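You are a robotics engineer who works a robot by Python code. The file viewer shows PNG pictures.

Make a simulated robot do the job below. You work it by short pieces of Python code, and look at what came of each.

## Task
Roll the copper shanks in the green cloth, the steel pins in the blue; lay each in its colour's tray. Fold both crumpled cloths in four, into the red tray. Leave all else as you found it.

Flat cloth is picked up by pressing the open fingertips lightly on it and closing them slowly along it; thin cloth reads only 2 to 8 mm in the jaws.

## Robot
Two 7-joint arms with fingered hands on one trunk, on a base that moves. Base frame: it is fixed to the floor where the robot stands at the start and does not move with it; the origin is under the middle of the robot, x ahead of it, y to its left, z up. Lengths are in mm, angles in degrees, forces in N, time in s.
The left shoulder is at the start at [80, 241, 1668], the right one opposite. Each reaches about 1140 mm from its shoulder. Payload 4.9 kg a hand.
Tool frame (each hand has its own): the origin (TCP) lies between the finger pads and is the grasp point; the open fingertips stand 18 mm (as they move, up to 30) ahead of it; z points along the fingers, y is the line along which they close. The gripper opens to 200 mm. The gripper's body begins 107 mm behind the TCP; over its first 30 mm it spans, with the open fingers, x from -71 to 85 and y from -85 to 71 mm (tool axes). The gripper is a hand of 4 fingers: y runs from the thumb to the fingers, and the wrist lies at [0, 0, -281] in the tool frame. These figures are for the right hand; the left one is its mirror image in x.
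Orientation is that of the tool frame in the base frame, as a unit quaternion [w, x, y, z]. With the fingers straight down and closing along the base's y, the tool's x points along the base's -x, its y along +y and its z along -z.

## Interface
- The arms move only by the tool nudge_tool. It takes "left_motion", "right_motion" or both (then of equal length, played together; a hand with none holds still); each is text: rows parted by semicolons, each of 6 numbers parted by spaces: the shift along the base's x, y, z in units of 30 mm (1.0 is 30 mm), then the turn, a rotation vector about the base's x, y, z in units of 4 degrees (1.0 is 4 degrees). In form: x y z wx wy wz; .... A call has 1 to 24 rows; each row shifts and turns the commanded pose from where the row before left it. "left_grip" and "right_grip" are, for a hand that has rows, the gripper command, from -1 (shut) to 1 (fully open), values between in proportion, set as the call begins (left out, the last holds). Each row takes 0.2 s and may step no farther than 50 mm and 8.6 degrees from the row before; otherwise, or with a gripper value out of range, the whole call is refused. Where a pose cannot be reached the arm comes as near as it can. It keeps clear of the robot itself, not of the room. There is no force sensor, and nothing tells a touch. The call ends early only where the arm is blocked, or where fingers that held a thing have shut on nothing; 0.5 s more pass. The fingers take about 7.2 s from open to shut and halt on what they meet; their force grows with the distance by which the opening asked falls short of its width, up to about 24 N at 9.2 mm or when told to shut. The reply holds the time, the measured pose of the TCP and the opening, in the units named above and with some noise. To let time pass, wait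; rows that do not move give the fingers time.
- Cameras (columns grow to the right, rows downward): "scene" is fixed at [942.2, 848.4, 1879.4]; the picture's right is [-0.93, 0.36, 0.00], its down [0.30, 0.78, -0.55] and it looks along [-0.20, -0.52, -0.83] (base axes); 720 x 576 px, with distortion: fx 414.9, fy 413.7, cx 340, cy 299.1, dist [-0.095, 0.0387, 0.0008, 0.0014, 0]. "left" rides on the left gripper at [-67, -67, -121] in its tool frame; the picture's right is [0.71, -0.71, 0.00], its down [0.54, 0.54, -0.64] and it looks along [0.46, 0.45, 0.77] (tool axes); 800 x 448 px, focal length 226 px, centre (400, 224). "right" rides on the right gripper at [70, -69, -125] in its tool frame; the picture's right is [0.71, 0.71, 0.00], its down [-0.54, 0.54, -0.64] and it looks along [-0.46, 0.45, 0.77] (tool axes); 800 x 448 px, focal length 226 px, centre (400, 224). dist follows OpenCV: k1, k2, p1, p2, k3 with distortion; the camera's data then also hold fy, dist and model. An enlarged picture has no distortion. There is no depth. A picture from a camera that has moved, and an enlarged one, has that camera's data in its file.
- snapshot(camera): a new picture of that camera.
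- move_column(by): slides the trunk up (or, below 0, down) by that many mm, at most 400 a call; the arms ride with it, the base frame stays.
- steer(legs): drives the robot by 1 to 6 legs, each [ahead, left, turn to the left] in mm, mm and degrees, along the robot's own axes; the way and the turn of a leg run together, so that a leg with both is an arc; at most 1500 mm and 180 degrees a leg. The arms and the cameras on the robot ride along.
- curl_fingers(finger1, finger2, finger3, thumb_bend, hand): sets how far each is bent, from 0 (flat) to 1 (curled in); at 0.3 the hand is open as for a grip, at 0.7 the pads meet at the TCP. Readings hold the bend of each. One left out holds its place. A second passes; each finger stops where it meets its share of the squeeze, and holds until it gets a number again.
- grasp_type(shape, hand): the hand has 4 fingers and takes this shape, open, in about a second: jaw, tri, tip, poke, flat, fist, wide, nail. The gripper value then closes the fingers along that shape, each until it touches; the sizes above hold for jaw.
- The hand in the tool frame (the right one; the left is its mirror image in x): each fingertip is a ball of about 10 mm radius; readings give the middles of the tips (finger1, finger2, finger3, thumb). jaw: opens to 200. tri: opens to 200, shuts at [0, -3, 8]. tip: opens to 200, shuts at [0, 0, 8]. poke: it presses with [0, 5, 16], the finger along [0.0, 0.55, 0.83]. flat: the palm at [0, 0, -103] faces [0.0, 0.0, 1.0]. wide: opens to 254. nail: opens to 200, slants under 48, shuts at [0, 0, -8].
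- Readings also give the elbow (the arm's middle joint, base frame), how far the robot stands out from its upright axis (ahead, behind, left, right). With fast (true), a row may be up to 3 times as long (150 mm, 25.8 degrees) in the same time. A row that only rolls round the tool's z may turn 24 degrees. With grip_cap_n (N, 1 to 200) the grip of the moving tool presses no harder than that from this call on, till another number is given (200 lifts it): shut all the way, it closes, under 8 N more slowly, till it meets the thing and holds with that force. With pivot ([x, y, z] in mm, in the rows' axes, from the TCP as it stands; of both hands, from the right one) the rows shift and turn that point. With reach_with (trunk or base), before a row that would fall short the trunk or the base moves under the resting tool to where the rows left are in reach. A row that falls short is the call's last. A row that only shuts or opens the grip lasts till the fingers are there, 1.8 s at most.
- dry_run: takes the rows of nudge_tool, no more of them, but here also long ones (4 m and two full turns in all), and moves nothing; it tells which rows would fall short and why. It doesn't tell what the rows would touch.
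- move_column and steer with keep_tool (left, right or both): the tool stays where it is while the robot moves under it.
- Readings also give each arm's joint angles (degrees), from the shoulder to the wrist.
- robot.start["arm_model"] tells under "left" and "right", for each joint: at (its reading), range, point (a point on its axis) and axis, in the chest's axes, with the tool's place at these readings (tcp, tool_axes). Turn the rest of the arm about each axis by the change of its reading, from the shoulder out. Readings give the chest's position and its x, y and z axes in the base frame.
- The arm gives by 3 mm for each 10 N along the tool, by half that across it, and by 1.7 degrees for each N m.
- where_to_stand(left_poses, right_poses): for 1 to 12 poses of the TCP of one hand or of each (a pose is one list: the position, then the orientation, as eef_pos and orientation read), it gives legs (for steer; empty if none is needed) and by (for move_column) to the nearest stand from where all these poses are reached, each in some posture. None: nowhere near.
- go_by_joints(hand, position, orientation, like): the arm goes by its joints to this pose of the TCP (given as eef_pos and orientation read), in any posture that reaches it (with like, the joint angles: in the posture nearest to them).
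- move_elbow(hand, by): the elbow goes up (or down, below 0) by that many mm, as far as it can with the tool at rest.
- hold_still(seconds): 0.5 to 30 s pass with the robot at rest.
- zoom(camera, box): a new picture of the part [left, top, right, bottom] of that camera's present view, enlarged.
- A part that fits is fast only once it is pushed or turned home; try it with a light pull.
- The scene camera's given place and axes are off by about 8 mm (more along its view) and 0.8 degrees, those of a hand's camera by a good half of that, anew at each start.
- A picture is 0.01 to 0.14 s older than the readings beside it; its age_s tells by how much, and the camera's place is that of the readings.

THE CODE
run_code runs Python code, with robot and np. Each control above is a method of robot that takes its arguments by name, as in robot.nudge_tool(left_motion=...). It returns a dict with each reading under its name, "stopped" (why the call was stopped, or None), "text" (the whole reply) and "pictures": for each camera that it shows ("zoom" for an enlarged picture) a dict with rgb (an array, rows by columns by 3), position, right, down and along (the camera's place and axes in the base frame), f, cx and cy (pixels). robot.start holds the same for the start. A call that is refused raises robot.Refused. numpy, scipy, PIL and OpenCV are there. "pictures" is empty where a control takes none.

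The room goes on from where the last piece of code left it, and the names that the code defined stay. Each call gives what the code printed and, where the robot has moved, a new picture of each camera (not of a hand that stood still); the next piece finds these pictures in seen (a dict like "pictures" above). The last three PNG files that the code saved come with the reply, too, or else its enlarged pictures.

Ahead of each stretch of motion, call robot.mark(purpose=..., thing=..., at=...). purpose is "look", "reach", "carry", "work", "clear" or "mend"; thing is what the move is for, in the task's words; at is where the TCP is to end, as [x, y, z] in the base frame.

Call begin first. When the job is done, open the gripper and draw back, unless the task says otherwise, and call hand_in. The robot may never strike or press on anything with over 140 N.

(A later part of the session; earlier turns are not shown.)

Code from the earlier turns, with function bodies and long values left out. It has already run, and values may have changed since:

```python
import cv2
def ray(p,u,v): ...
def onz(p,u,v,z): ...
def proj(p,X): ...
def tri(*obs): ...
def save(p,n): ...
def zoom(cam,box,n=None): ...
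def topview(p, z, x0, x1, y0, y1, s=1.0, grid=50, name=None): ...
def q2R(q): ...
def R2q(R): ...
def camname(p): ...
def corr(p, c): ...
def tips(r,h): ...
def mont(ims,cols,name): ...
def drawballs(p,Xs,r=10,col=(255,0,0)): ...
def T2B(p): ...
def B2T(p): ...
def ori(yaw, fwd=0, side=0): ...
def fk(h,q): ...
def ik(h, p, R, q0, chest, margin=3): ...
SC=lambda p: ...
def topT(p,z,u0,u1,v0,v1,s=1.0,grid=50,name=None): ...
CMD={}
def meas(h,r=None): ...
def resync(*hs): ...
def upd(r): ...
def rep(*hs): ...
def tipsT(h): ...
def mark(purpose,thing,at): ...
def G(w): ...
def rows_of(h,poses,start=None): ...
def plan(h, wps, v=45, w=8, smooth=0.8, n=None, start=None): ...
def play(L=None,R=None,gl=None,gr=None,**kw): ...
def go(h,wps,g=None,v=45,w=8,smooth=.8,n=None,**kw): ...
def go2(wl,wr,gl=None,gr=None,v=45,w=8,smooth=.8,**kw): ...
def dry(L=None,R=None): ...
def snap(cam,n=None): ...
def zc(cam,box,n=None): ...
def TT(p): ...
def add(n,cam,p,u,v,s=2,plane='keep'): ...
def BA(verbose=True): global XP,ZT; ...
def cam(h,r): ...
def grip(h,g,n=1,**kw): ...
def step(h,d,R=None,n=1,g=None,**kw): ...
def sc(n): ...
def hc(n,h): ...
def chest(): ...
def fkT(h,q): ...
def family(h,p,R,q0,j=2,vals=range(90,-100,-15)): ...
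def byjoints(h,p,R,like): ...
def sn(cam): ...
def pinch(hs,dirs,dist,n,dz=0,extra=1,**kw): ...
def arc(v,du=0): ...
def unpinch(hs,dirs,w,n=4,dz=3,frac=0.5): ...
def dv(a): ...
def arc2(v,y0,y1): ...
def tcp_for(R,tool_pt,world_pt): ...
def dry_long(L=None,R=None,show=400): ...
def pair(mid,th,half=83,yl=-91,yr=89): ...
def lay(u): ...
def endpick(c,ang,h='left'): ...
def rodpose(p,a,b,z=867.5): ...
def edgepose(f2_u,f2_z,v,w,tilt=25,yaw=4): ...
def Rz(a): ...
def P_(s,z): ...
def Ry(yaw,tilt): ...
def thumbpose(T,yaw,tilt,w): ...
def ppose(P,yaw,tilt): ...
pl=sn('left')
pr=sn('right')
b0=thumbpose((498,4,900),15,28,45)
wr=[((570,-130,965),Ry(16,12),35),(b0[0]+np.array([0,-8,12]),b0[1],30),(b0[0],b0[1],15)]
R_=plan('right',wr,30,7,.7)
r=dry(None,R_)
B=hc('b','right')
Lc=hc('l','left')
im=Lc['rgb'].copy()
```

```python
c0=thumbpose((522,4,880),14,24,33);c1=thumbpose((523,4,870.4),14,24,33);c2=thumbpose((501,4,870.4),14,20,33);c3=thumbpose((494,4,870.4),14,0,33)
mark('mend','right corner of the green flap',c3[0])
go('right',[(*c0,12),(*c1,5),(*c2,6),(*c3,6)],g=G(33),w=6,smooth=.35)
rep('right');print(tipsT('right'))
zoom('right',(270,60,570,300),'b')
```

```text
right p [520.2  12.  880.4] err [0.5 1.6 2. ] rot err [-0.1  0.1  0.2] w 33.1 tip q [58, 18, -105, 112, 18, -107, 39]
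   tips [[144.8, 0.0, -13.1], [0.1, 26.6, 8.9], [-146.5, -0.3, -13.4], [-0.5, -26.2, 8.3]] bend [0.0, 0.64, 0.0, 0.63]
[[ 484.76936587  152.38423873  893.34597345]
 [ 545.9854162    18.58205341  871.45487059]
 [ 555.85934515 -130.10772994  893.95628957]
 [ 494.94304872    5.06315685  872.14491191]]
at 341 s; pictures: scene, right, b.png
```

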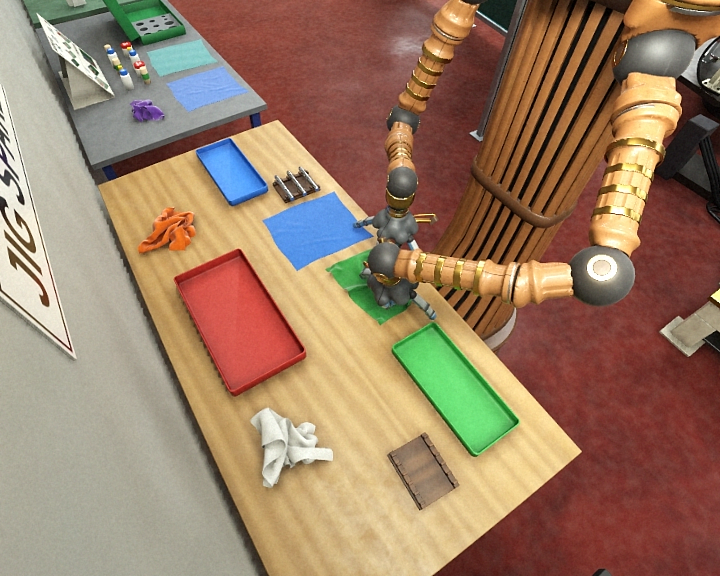

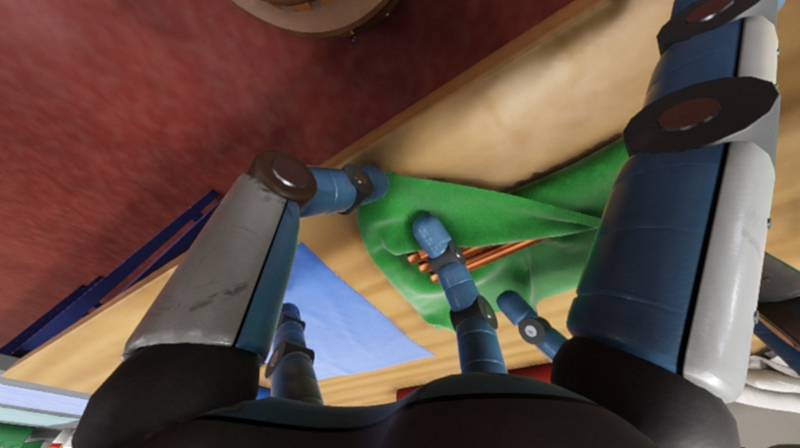

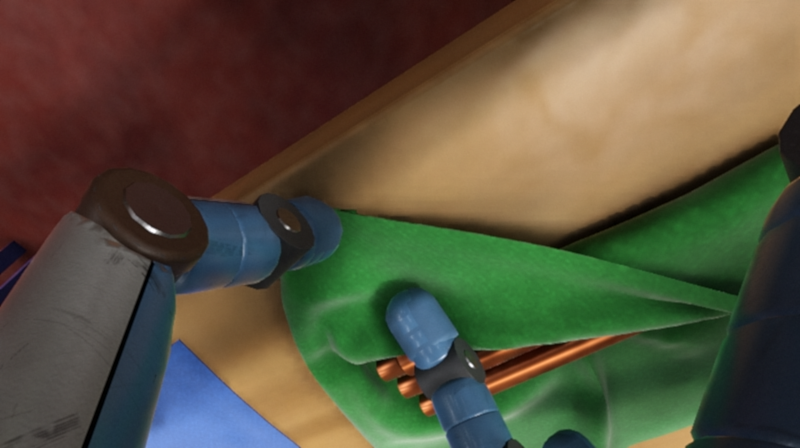

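```python
pinch(['right'],[dv(14)],13,6,dz=0.7)
rep('right');print(tipsT('right'))
zoom('right',(270,60,570,300),'b')
```

```text
right p [532.1  14.7 882.9] err [-0.2  1.1  3.8] rot err [-0.2  0.3  0.3] w 0.0 tip q [54, 17, -99, 111, 18, -108, 37]
   tips [[144.2, -0.7, -10.8], [1.4, 5.0, 11.3], [-142.9, -0.3, -11.1], [0.7, -12.5, 10.5]] bend [0.0, 0.69, 0.0, 0.7]
[[ 495.91935851  154.25892593  893.48880746]
 [ 536.54641581   17.21282428  871.56739699]
 [ 567.13236624 -123.86845537  894.21496128]
 [ 519.76468179   12.2200474   872.47601273]]
at 344 s; pictures: scene, right, b.png
```

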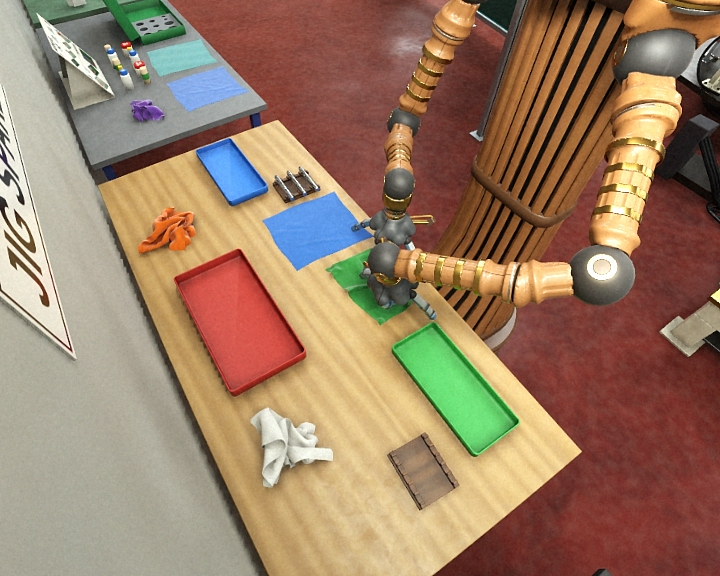

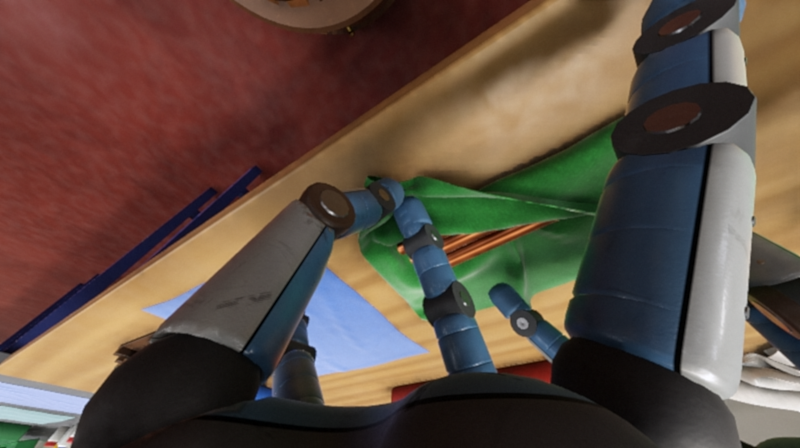

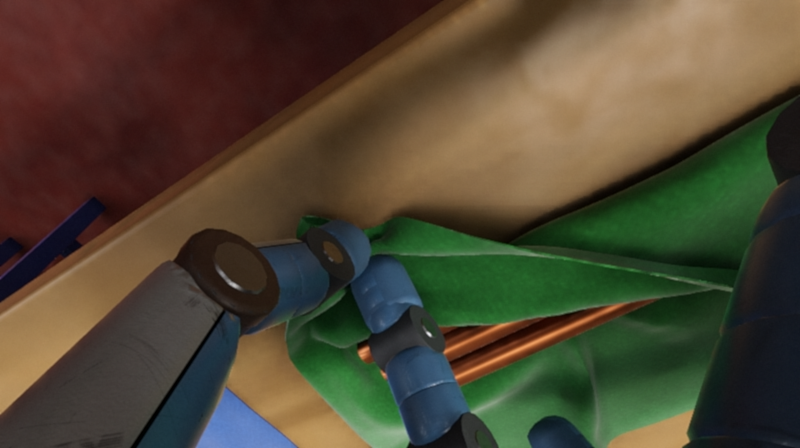

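```python
def ppose2(P,yaw,tilt,side=0):
    R=Rz(yaw)@ori(0,tilt,side);return tcp_for(R,(0,0,10),P),R
wr=[(*ppose2((534,11,893),14,0,2),10),(*ppose2((552,1,909),14,-4,5),12),(*ppose2((576,-11,908),14,-9,6),12),(*ppose2((594,-18,897),14,-14,6),10),(*ppose2((603,-20,888),14,-16,6),8)]
mark('mend','right corner of the green flap',wr[-1][0])
go('right',wr,smooth=.5);rep('right','left')
pr=sn('right');pl=sn('left')
mont([pl['rgb'],pr['rgb']],1,'b')
mont([topview(pl,880,500,720,-100,240,2.2,50),topview(pr,880,500,720,-100,240,2.2,50)],1,'c')
```

```text
right p [606.5 -17.7 898.9] err [0.6 2.6 1.3] rot err [-0.1  0.1  0.3] w 0.0 tip q [33, 33, -78, 93, 48, -108, 38]
   tips [[114.8, 0.0, 5.6], [0.6, 7.1, 11.8], [-114.9, 1.2, 5.8], [-0.3, -10.4, 9.8]] bend [0.26, 0.68, 0.26, 0.7]
left p [605.8 156.6 894.5] err [-1.3  0.3 -0.8] rot err [-0.2  0.1 -0.2] w 0.0 tip q [44, 65, -112, 94, 84, -76, 75]
   tips [[-115.4, 0.3, 6.2], [1.2, 14.0, 12.2], [115.9, -0.5, 7.0], [0.1, -4.5, 9.6]] bend [0.26, 0.67, 0.26, 0.7]
at 347 s; pictures: scene, right, b.png, c.png
```

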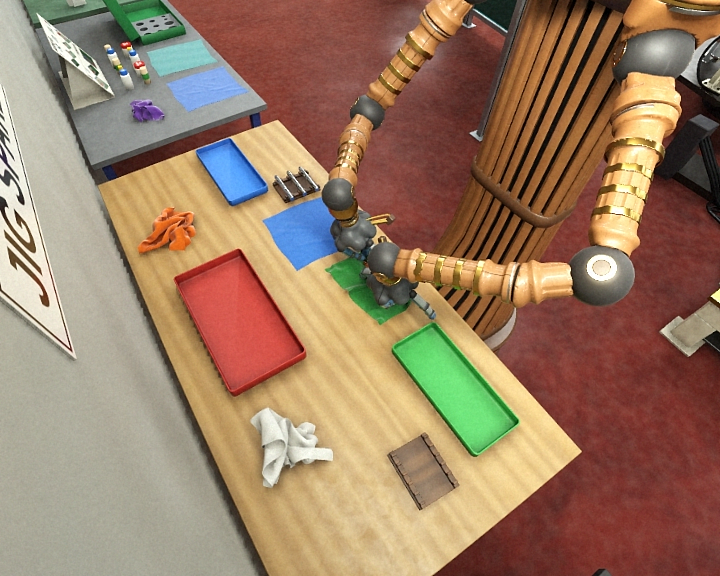

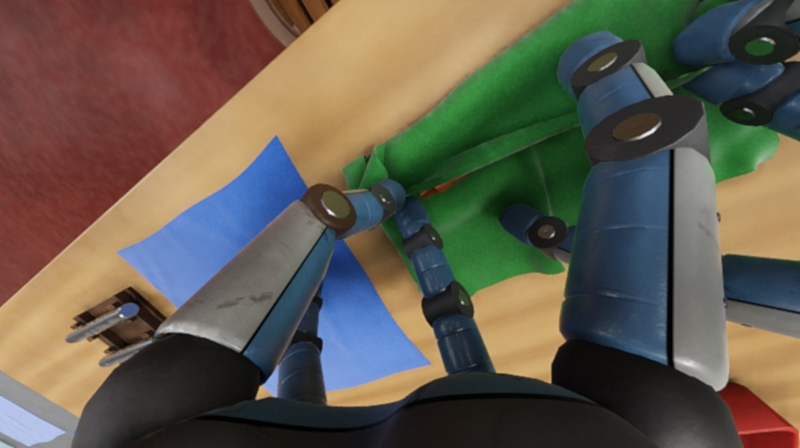

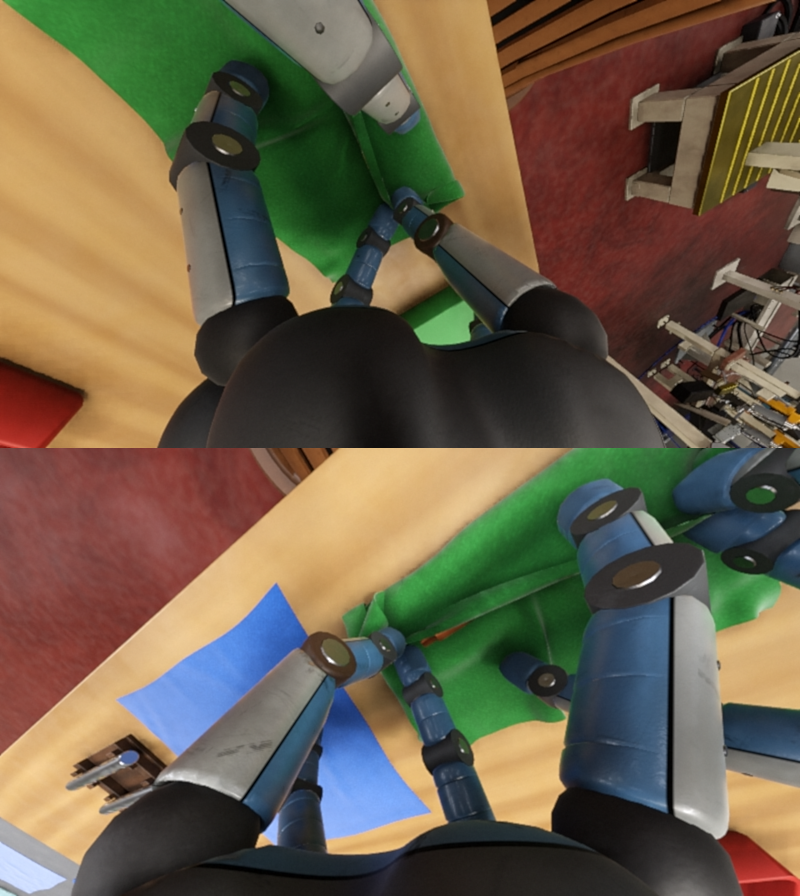

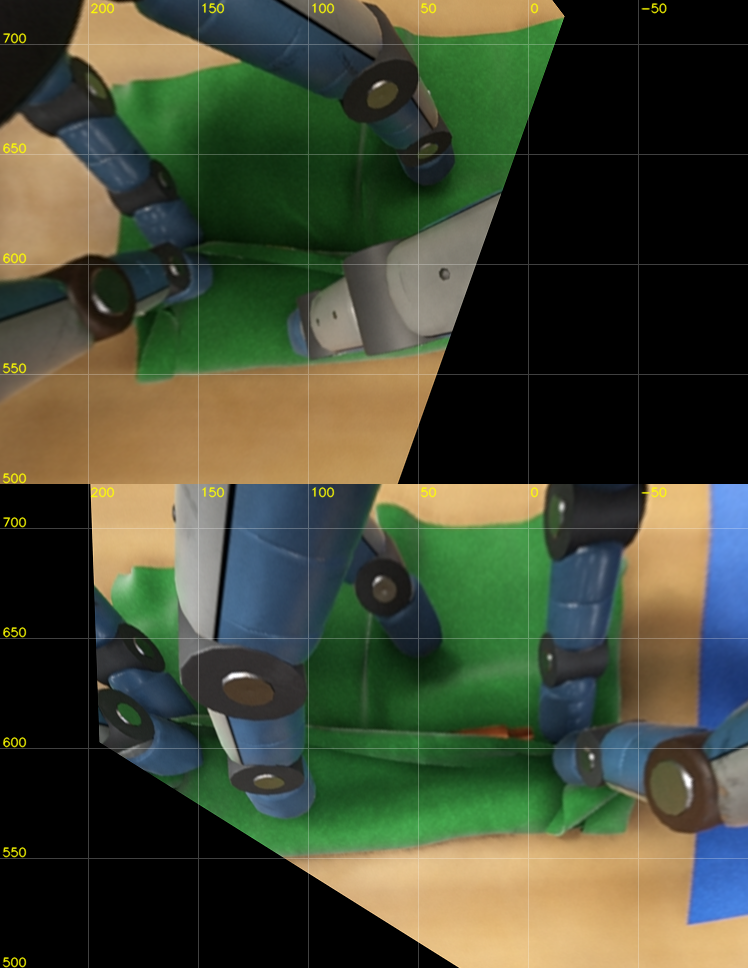

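```python
def hand_pts(h,pose,w=30,sag=False,shape='tip'):
    p,R=pose;sx=1 if h=='right' else -1
    S=[]
    def seg(a,b,r,n=5):
        for t in np.linspace(0,1,n): S.append((*(np.array(a,float)*(1-t)+np.array(b,float)*t),r))
    S.append((0,0,-128,68));seg((0,0,-160),(0,0,-290),46)
    seg((sx*70,-69,-128),(sx*30,-30,-200),20)
    for dx,dy in((1,0),(-1,0),(0,1),(0,-1)):
        d=np.array([dx,dy,0.]);Zz=np.array([0,0,1.])
        if dy!=0 or shape=='jaw':
            rr=w/2+10;tip=d*rr+Zz*8;pip=d*(52+(rr-10)*0.45)+Zz*-45
        elif sag: tip=d*116+Zz*6;pip=d*100+Zz*-52
        else: tip=d*146+Zz*-13;pip=d*106+Zz*-58
        seg(d*55+Zz*-105,pip,14);seg(pip,tip,12)
    S=np.array(S);return S[:,:3]@R.T+p,S[:,3]
def clear2(L,R,wl=30,wr=30,sag=False,shl='tip',shr='tip'):
    n=max(len(L),len(R));out=[]
    for k in range(n):
        a,ra=hand_pts('left',L[min(k,len(L)-1)],wl,sag,shl);b,rb=hand_pts('right',R[min(k,len(R)-1)],wr,sag,shr)
        out.append((np.linalg.norm(a[:,None]-b[None],axis=2)-ra[:,None]-rb[None]).min())
    return np.round(out).astype(int).tolist()
print(clear2([CMD['left']],[CMD['right']],0,0,True))
pl_,Rl_=CMD['left'];pr_,Rr_=CMD['right']
L0=[(pl_+np.array([1.6,0.5,2.8])*(k+1),Rl_) for k in range(5)]
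R0_=[(pr_+np.array([1.2,0,2.0])*(k+1),Rr_) for k in range(5)]
wl=[(L0[-1][0]+np.array([16,8,20]),Rl_,14),((660,215,945),Ry(10,-5),30),((680,215,945),Ry(-45,0),30),((690,182,915),Ry(-82,0),25)]
wr=[(R0_[-1][0]+np.array([8,-8,20]),Rr_,14),((660,-85,945),Ry(40,-5),30),((700,-70,945),Ry(85,0),30),((722,-22,915),Ry(98,0),25)]
n=max(len(plan('left',wl,30,8,.7,start=L0[-1])),len(plan('right',wr,30,8,.7,start=R0_[-1])))
L1=plan('left',wl,30,8,.7,n,start=L0[-1]);R1=plan('right',wr,30,8,.7,n,start=R0_[-1])
print(n,clear2(L0+L1,R0_+R1),clear2(L0+L1,R0_+R1,sag=True))
dry_long(L0+L1,R0_+R1)
```

```text
[27]
18 [1, 1, 2, 3, 3, 7, 16, 31, 48, 68, 72, 69, 68, 70, 78, 91, 111, 132, 135, 114, 90, 71, 61] [27, 28, 28, 29, 29, 32, 39, 51, 61, 75, 85, 91, 96, 102, 112, 125, 141, 146, 135, 114, 90, 71, 61]
every row is in reach
left fingertips at the last pose, as now bent (base frame): [[531.0, 278.0, 908.0], [645.0, 304.0, 902.0], [748.0, 356.0, 908.0], [638.0, 321.0, 904.0]]
right fingertips at the last pose, as now bent (base frame): [[604.0, 85.0, 909.0], [710.0, 130.0, 903.0], [821.0, 162.0, 910.0], [716.0, 114.0, 905.0]]
at 348 s; pictures: scene
```

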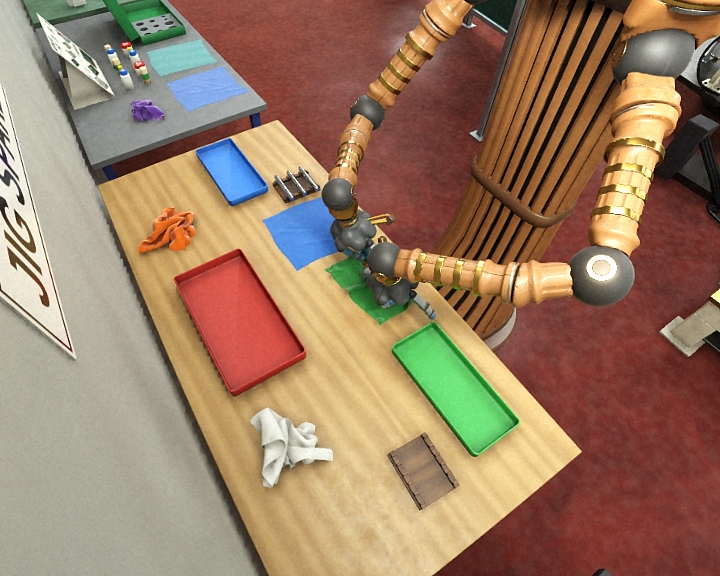

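```python
L0=[(pl_+np.array([1.6*(k+1),2.0*k,2.8*(k+1)]),Rl_) for k in range(5)]
R0_=[(pr_+np.array([1.2*(k+1),-3.0*k,2.2*(k+1)]),Rr_) for k in range(5)]
wl[0]=(L0[-1][0]+np.array([16,8,20]),Rl_,14);wr[0]=(R0_[-1][0]+np.array([8,-10,20]),Rr_,14)
L1=plan('left',wl,30,8,.7,n,start=L0[-1]);R1=plan('right',wr,30,8,.7,n,start=R0_[-1])
print(clear2(L0+L1,R0_+R1))
mark('reach','far edge of the green cloth',wl[-1][0])
play(L0+L1,R0_+R1,G(28),G(28));rep()
pr=sn('right');pl=sn('left')
mont([pl['rgb'],pr['rgb']],1,'b')
zoom('scene',(310,235,440,339),'a')
mont([topview(pl,863,520,780,-100,240,2.2,50),topview(pr,863,520,780,-100,240,2.2,50)],1,'c')
```

```text
[0, 5, 10, 15, 20, 24, 33, 47, 61, 71, 73, 69, 68, 70, 77, 91, 110, 132, 135, 114, 90, 71, 61]
left p [689.4 182.1 913.4] err [-0.6  0.1 -1.6] rot err [-0.2  0.1  0.1] w 27.4 tip q [38, 80, -122, 100, 72, -61, -12]
   tips [[-146.1, 0.8, -13.4], [-0.1, 23.8, 8.4], [145.5, -0.2, -12.6], [0.0, -24.6, 7.5]] bend [0.0, 0.64, 0.0, 0.64]
right p [722.5 -21.5 915.2] err [0.5 0.5 0.2] rot err [-0.  -0.2  0.1] w 28.1 tip q [30, 59, -99, 90, 59, -82, -33]
   tips [[146.1, 0.1, -13.6], [0.2, 24.2, 8.1], [-146.7, -0.3, -12.9], [0.1, -24.3, 7.9]] bend [0.0, 0.64, 0.0, 0.64]
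at 354 s; pictures: scene, right, left, b.png, a.png, c.png
```

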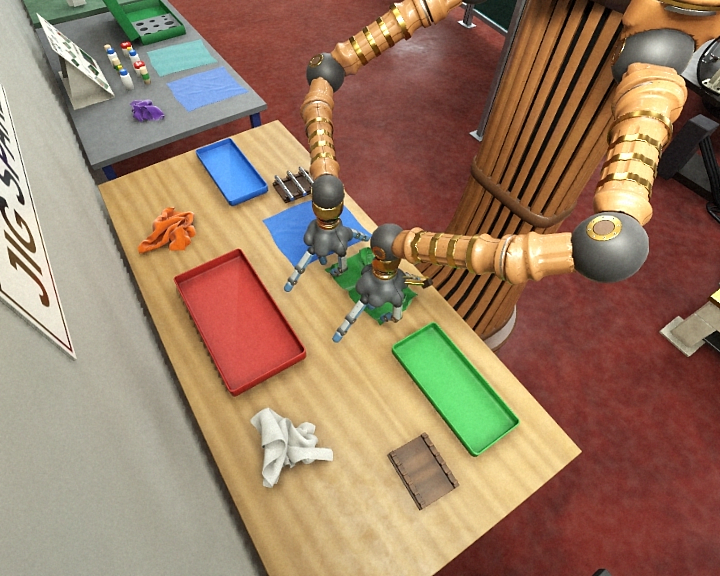

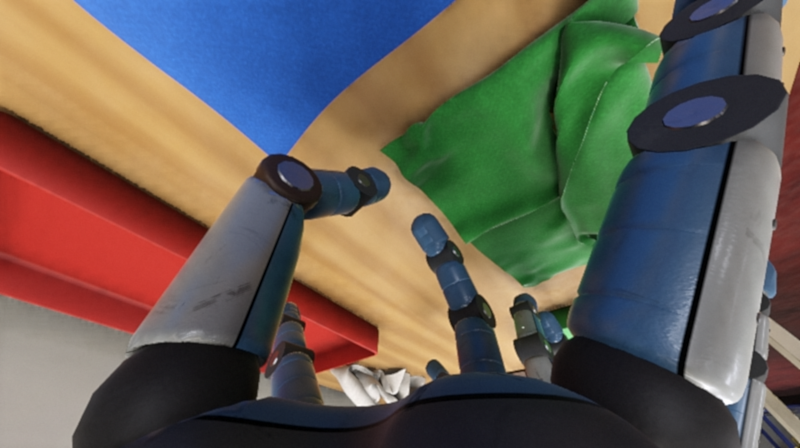

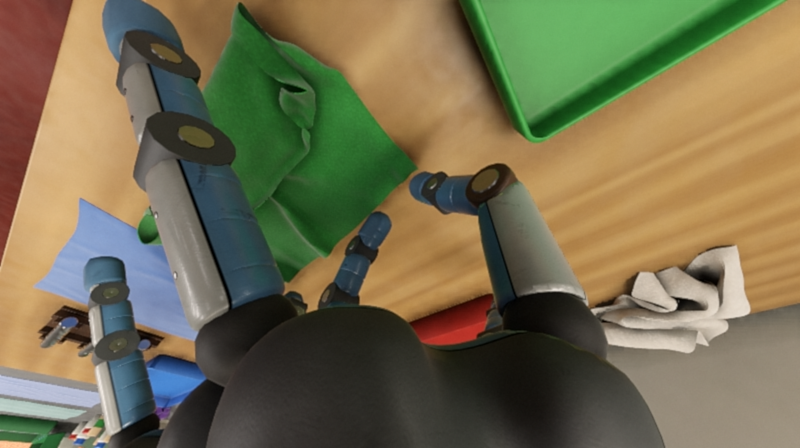

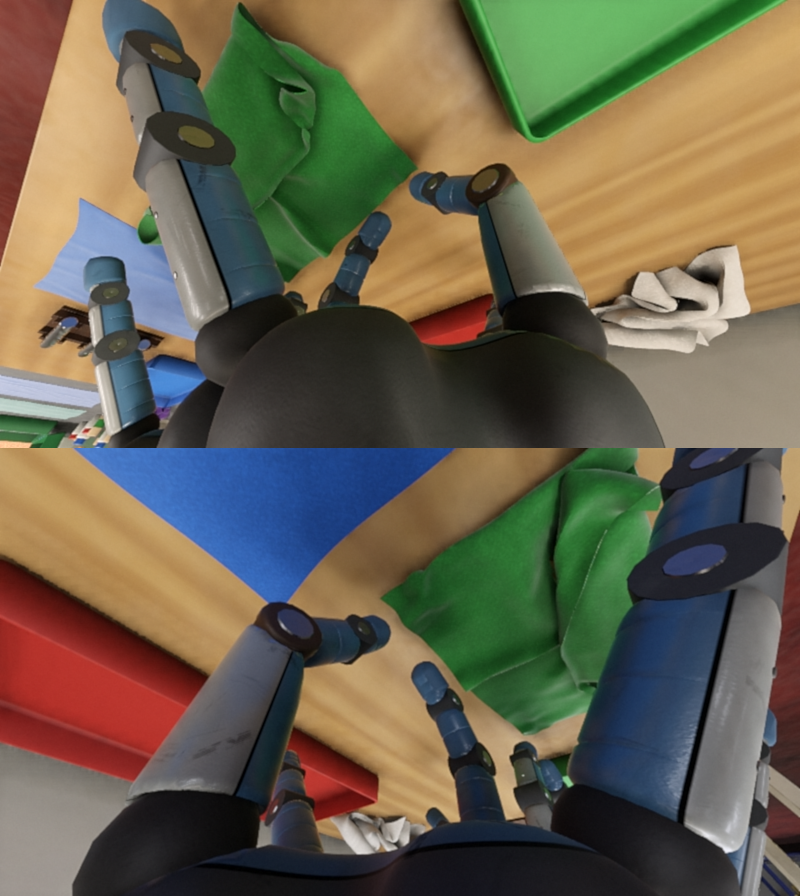

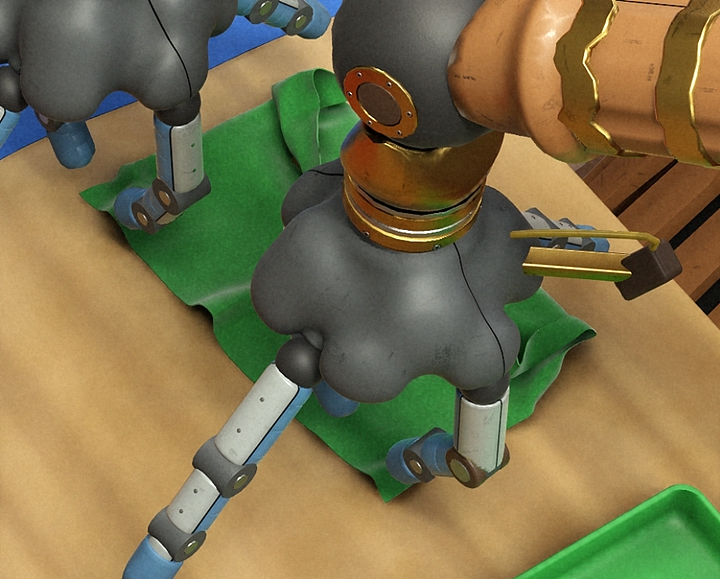

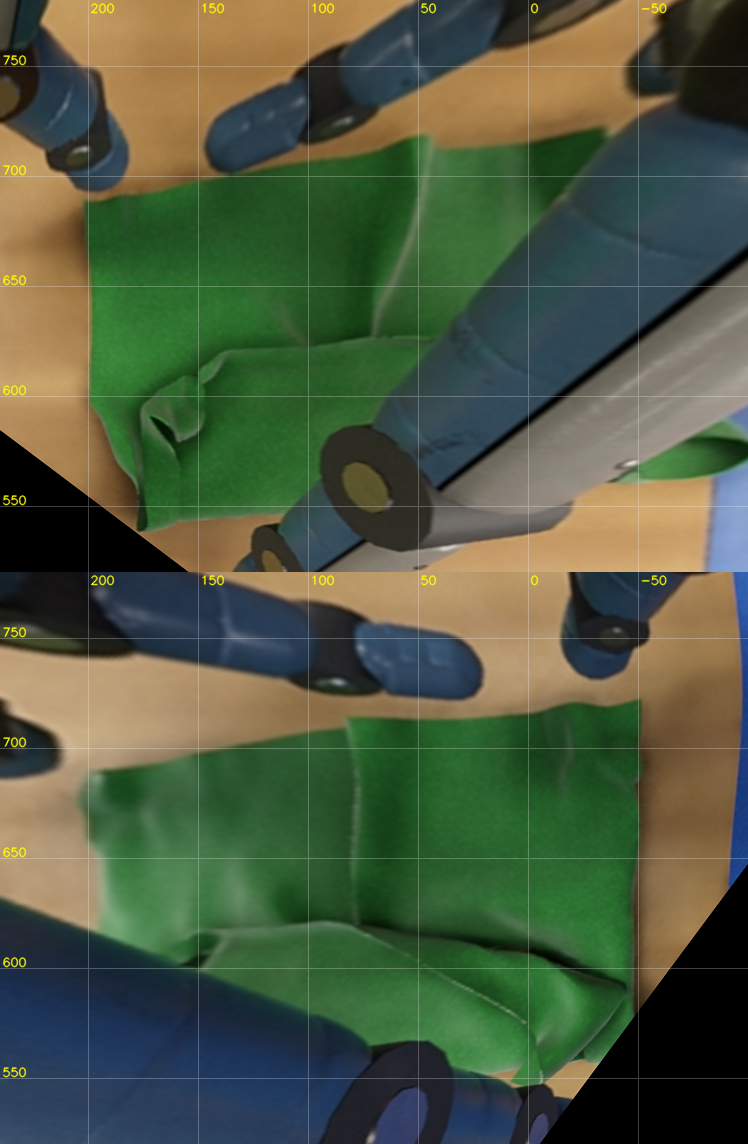

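```python
qL=np.array([686,173.5,878.6]);qR=np.array([712,-22,878.2]);RL=Ry(-80,0);RR=Ry(97,0)
mark('reach','far corners of the green cloth',qL)
go2([(qL+[0,0,10],RL,14),(qL,None,5)],[(qR+[0,0,10],RR,14),(qR,None,5)],smooth=.4)
rep()
def pinch_lift(specs,n,lift,nl=3,dz=0.7,extra=1):
    A={}
    for h,(d,dist) in specs.items():
        p,R=CMD[h];d=np.array([d[0],d[1],0.]);d/=np.linalg.norm(d)
        ps=[(p+(d*dist+np.array([0,0,dz]))*min(1,(k+1)/n),R) for k in range(n+extra)]
        lf=np.array(lift[h] if isinstance(lift,dict) else lift,float)
        ps+=[(ps[-1][0]+lf*((k+1)/nl)**1.3,R) for k in range(nl)];A[h]=ps
    return play(A.get('left'),A.get('right'),-1 if 'left' in A else None,-1 if 'right' in A else None)
pinch_lift({'left':(dv(-80),8),'right':(dv(97),8)},5,{'left':(-5,3,28),'right':(-5,-4,28)},extra=2)
rep()
pr=sn('right');pl=sn('left')
mont([pl['rgb'],pr['rgb']],1,'b')
zoom('scene',(310,235,440,339),'a')
```

```text
left p [684.9 173.7 879.5] err [-1.1  0.2  0.9] rot err [ 0.1 -0.  -0.3] w 27.7 tip q [36, 77, -124, 97, 70, -60, -10]
   tips [[-146.1, 0.8, -13.4], [-0.5, 23.4, 8.0], [145.5, -0.2, -12.6], [-0.1, -22.8, 8.2]] bend [0.0, 0.65, 0.0, 0.64]
right p [712.6 -21.7 880. ] err [0.6 0.3 1.8] rot err [0.  0.  0.3] w 28.3 tip q [30, 57, -101, 88, 56, -80, -33]
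   tips [[146.1, 0.1, -13.6], [0.2, 24.2, 8.1], [-146.7, -0.3, -12.9], [0.1, -24.3, 7.9]] bend [0.0, 0.64, 0.0, 0.64]
left p [681.8 168.9 905.8] err [-0.6  0.3 -1.5] rot err [ 0.1 -0.   0.1] w 0.0 tip q [36, 79, -122, 100, 71, -61, -8]
   tips [[-126.9, 0.1, -0.2], [0.2, 7.1, 10.0], [129.7, -0.1, 0.3], [0.5, -5.9, 7.9]] bend [0.18, 0.7, 0.16, 0.7]
right p [706.7 -18.4 906.8] err [ 0.7 -0.3 -0.1] rot err [-0.  -0.1  0.2] w 0.0 tip q [31, 58, -100, 92, 58, -82, -31]
   tips [[124.8, -0.2, 2.2], [1.2, 7.0, 11.4], [-125.1, 0.2, 1.9], [0.7, -9.1, 11.8]] bend [0.2, 0.68, 0.2, 0.7]
at 359 s; pictures: scene, right, left, b.png, a.png
```

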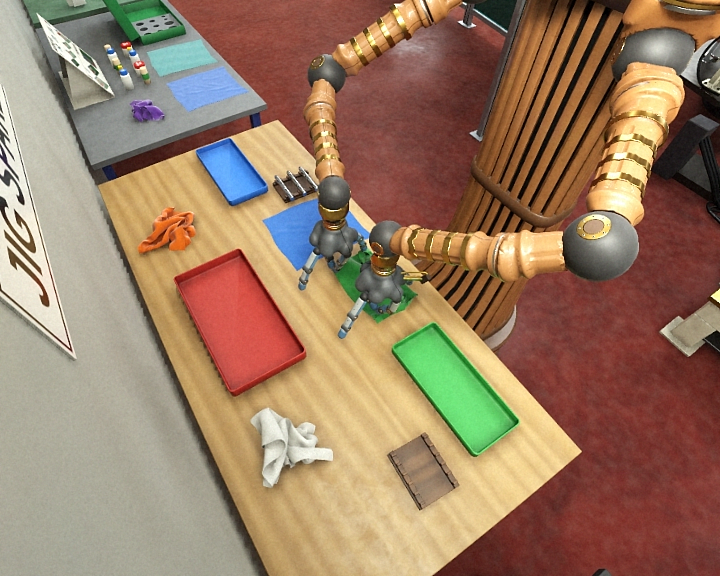

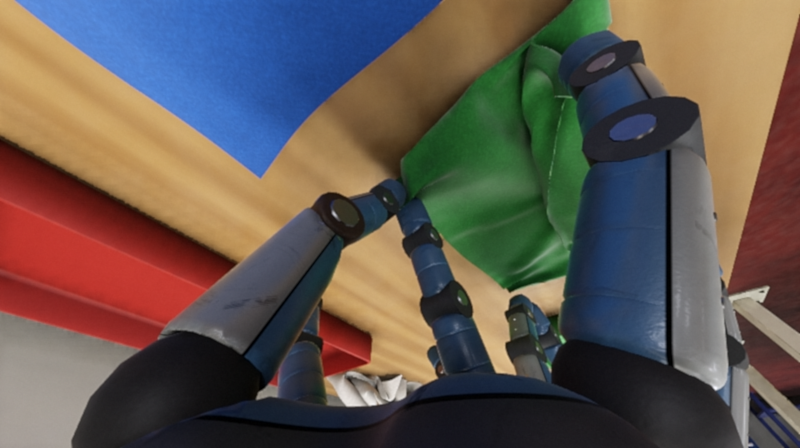

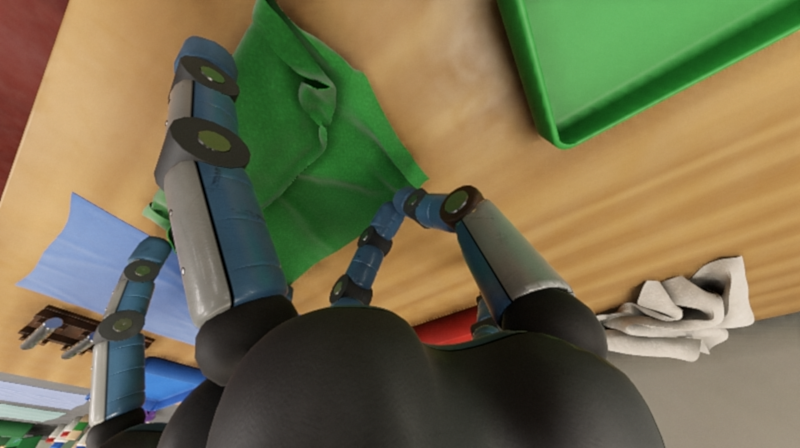

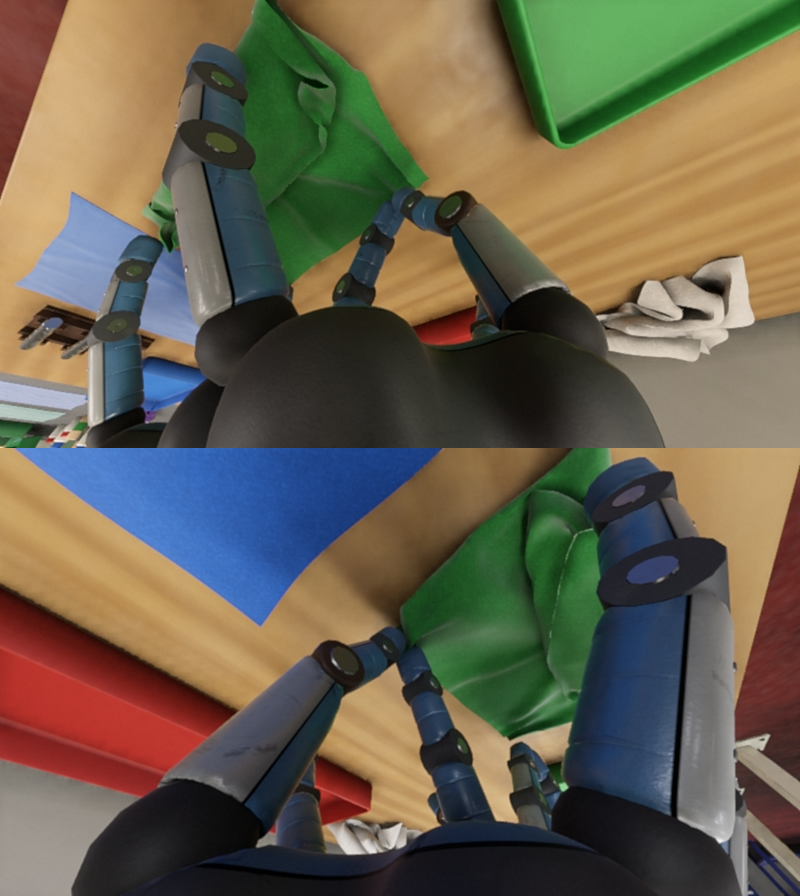

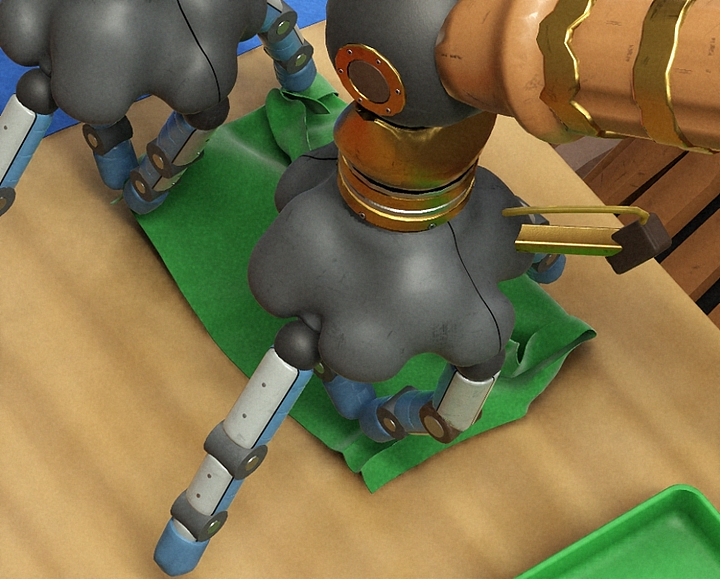

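```python
zoom('left',(290,90,490,290),'b')
topview(hc('b','left'),863,600,740,80,230,4,25,'c')
topview(sc('a'),863,600,740,80,230,4,25,'a2')
```

```text
at 363 s; pictures: b.png, c.png, a2.png
```

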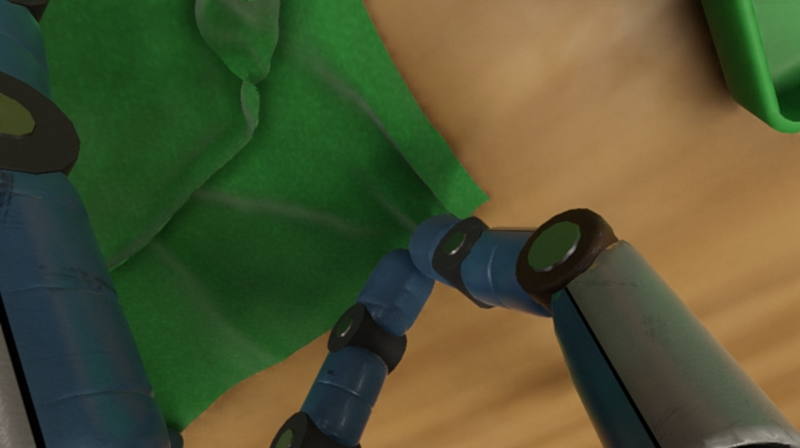

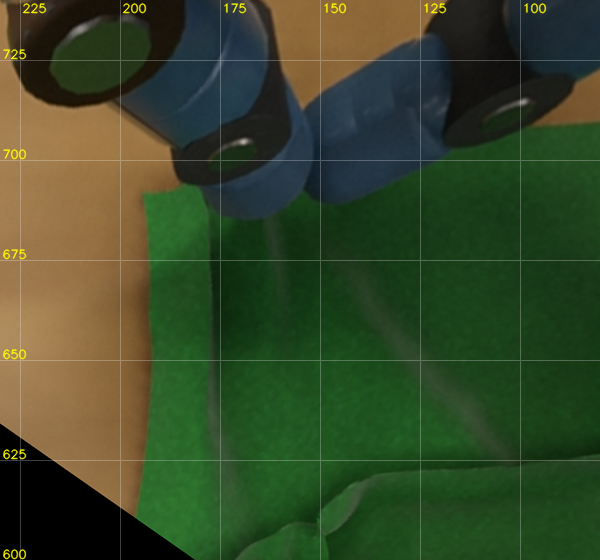

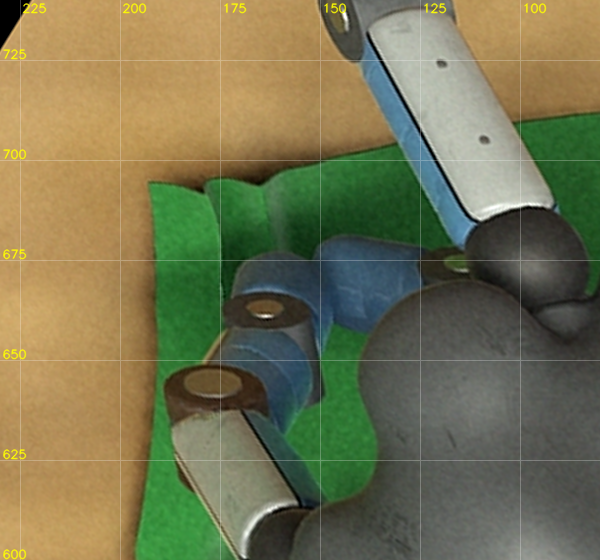

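```python
qL=np.array([689,161.5,877.8])
mark('mend','far left corner of the green cloth',qL)
go('left',[(qL+[0,0,14],RL,4),(qL,None,4.5)],g=G(38),smooth=.4)
rep('left');print(tipsT('left'))
pinch_lift({'left':(dv(-80),9)},7,(-6,12,28),extra=2)
rep('left')
zoom('left',(290,90,490,290),'b')
zoom('scene',(330,255,420,327),'a')
```

```text
left p [689.1 161.4 879.2] err [ 0.1 -0.1  1.4] rot err [0.  0.1 0.1] w 38.8 tip q [35, 76, -123, 96, 70, -60, -9]
   tips [[-145.8, 0.3, -12.5], [0.5, 27.2, 8.2], [145.8, -0.7, -13.1], [-0.7, -26.9, 7.0]] bend [0.0, 0.63, 0.0, 0.62]
[[545.61856186 135.47193618 891.98630817]
 [694.3273984  134.71250674 870.98880349]
 [832.50143179 187.72266042 892.01379106]
 [683.63717068 187.75884524 872.21150701]]
left p [683.6 164.3 905.2] err [-0.9 -0.3 -1.3] rot err [-0.1  0.1  0. ] w 0.0 tip q [36, 78, -122, 100, 71, -61, -8]
   tips [[-123.0, -0.2, 2.8], [-0.1, 10.4, 8.1], [123.1, -0.7, 2.2], [0.1, -7.4, 8.6]] bend [0.21, 0.7, 0.21, 0.7]
at 369 s; pictures: scene, left, b.png, a.png
```

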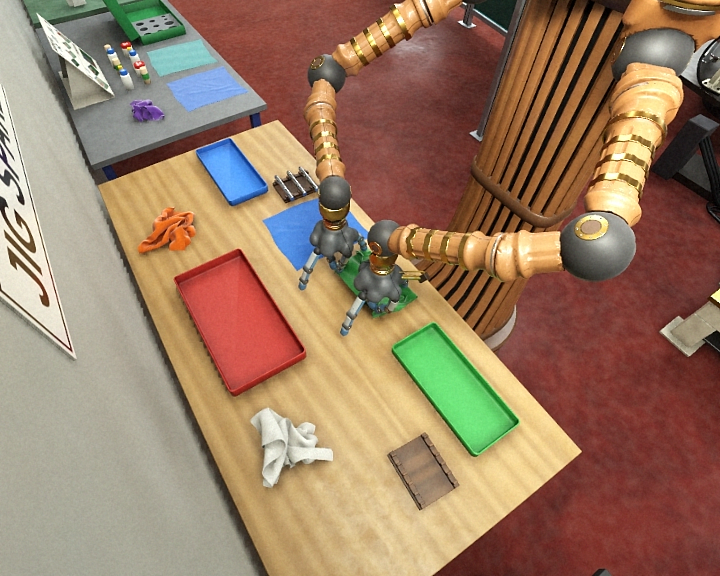

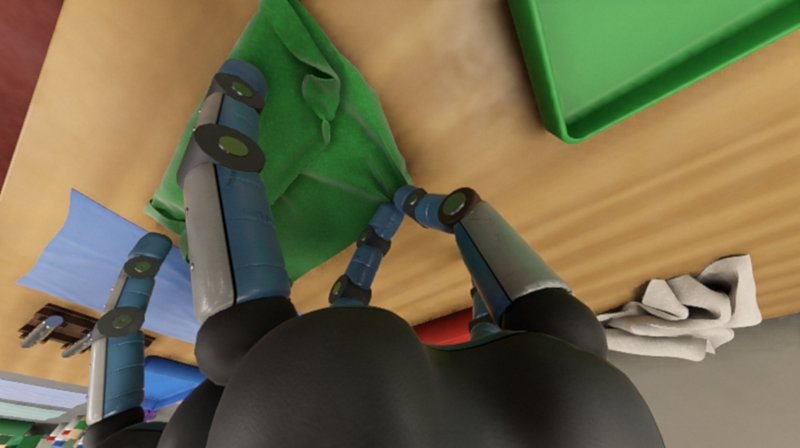

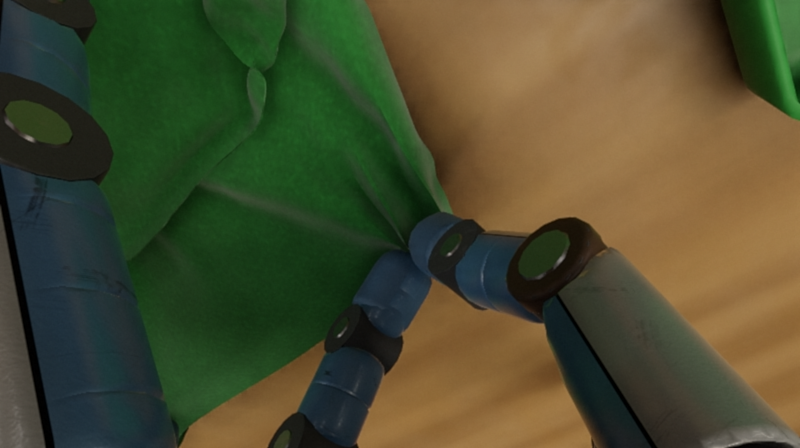

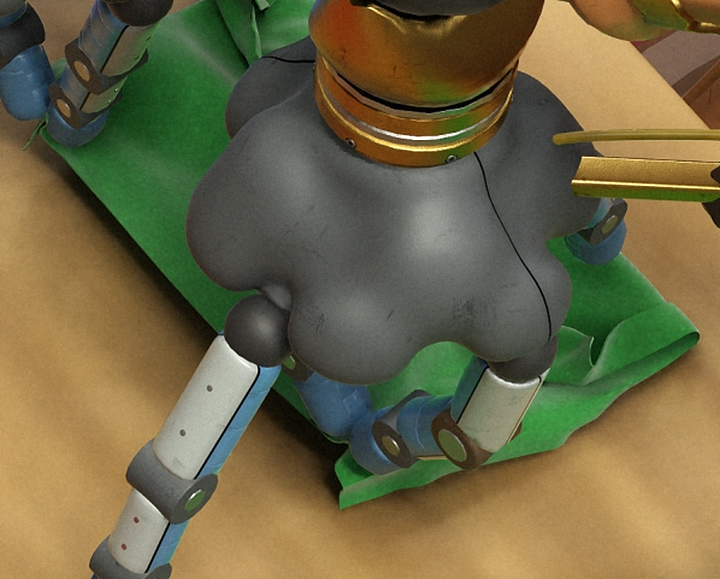

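```python
ax=dv(96.5);fw=dv(6.5);ax=np.array([ax[0],ax[1],0.]);fw=np.array([fw[0],fw[1],0.])
C3=np.array([598,65,0.])
tL=(CMD['left'][0]-C3)@ax;tR=(CMD['right'][0]-C3)@ax;print(tL,tR,(CMD['left'][0]-C3)@fw,(CMD['right'][0]-C3)@fw)
path=[(84,912),(52,941),(10,952),(-31,942),(-60,916),(-73,890),(-75,875.5)]
wl=[(C3+ax*(tL+3)+fw*s+[0,0,z+9.5],Ry(-83.5,0),18 if i<5 else 10) for i,(s,z) in enumerate(path)]
wr=[(C3+ax*(tR-3)+fw*s+[0,0,z+9],Ry(96.5,0),18 if i<5 else 10) for i,(s,z) in enumerate(path)]
n=len(plan('left',wl,smooth=.6));L=plan('left',wl,smooth=.6,n=n);R_=plan('right',wr,smooth=.6,n=n)
print(n,clear2(L,R_,0,0,True));r=dry(L,R_)
if 'every row' in r['text']:
    mark('work','green cloth round the copper shanks',wl[-1][0])
    play(L,R_);rep()
    pr=sn('right');pl=sn('left')
    mont([pl['rgb'],pr['rgb']],1,'b')
    zoom('scene',(330,225,450,321),'a')
```

```text
89.19705998484086 -94.7544937827579 97.28559328214153 97.9280275318815
17 [48, 51, 52, 52, 52, 52, 52, 52, 52, 52, 52, 52, 52, 52, 52, 52, 52]
every row is in reach
left fingertips at the last pose, as now bent (base frame): [[362.0, 212.0, 878.0], [476.0, 238.0, 876.0], [583.0, 284.0, 877.0], [470.0, 256.0, 875.0]]
right fingertips at the last pose, as now bent (base frame): [[423.0, 32.0, 878.0], [519.0, 76.0, 872.0], [643.0, 104.0, 879.0], [533.0, 67.0, 878.0]]
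left p [512.6 147.  884.5] err [-0.4 -1.1 -0.5] rot err [-0.5  0.   0.1] w 0.0 tip q [40, 75, -132, 120, 52, -65, 11]
   tips [[-116.0, 0.2, 6.3], [-0.1, 10.4, 8.1], [115.5, 0.4, 7.5], [0.1, -7.4, 8.6]] bend [0.26, 0.7, 0.26, 0.7]
right p [534.9 -38.9 885.2] err [0.4 1.7 0.7] rot err [ 0.2 -0.1  0.3] w 0.0 tip q [45, 54, -117, 115, 46, -85, -16]
   tips [[114.8, 0.1, 6.5], [11.2, 12.4, 13.3], [-116.2, -0.1, 5.8], [0.7, -0.6, 6.8]] bend [0.26, 0.65, 0.26, 0.7]
at 378 s; pictures: scene, right, left, b.png, a.png
```

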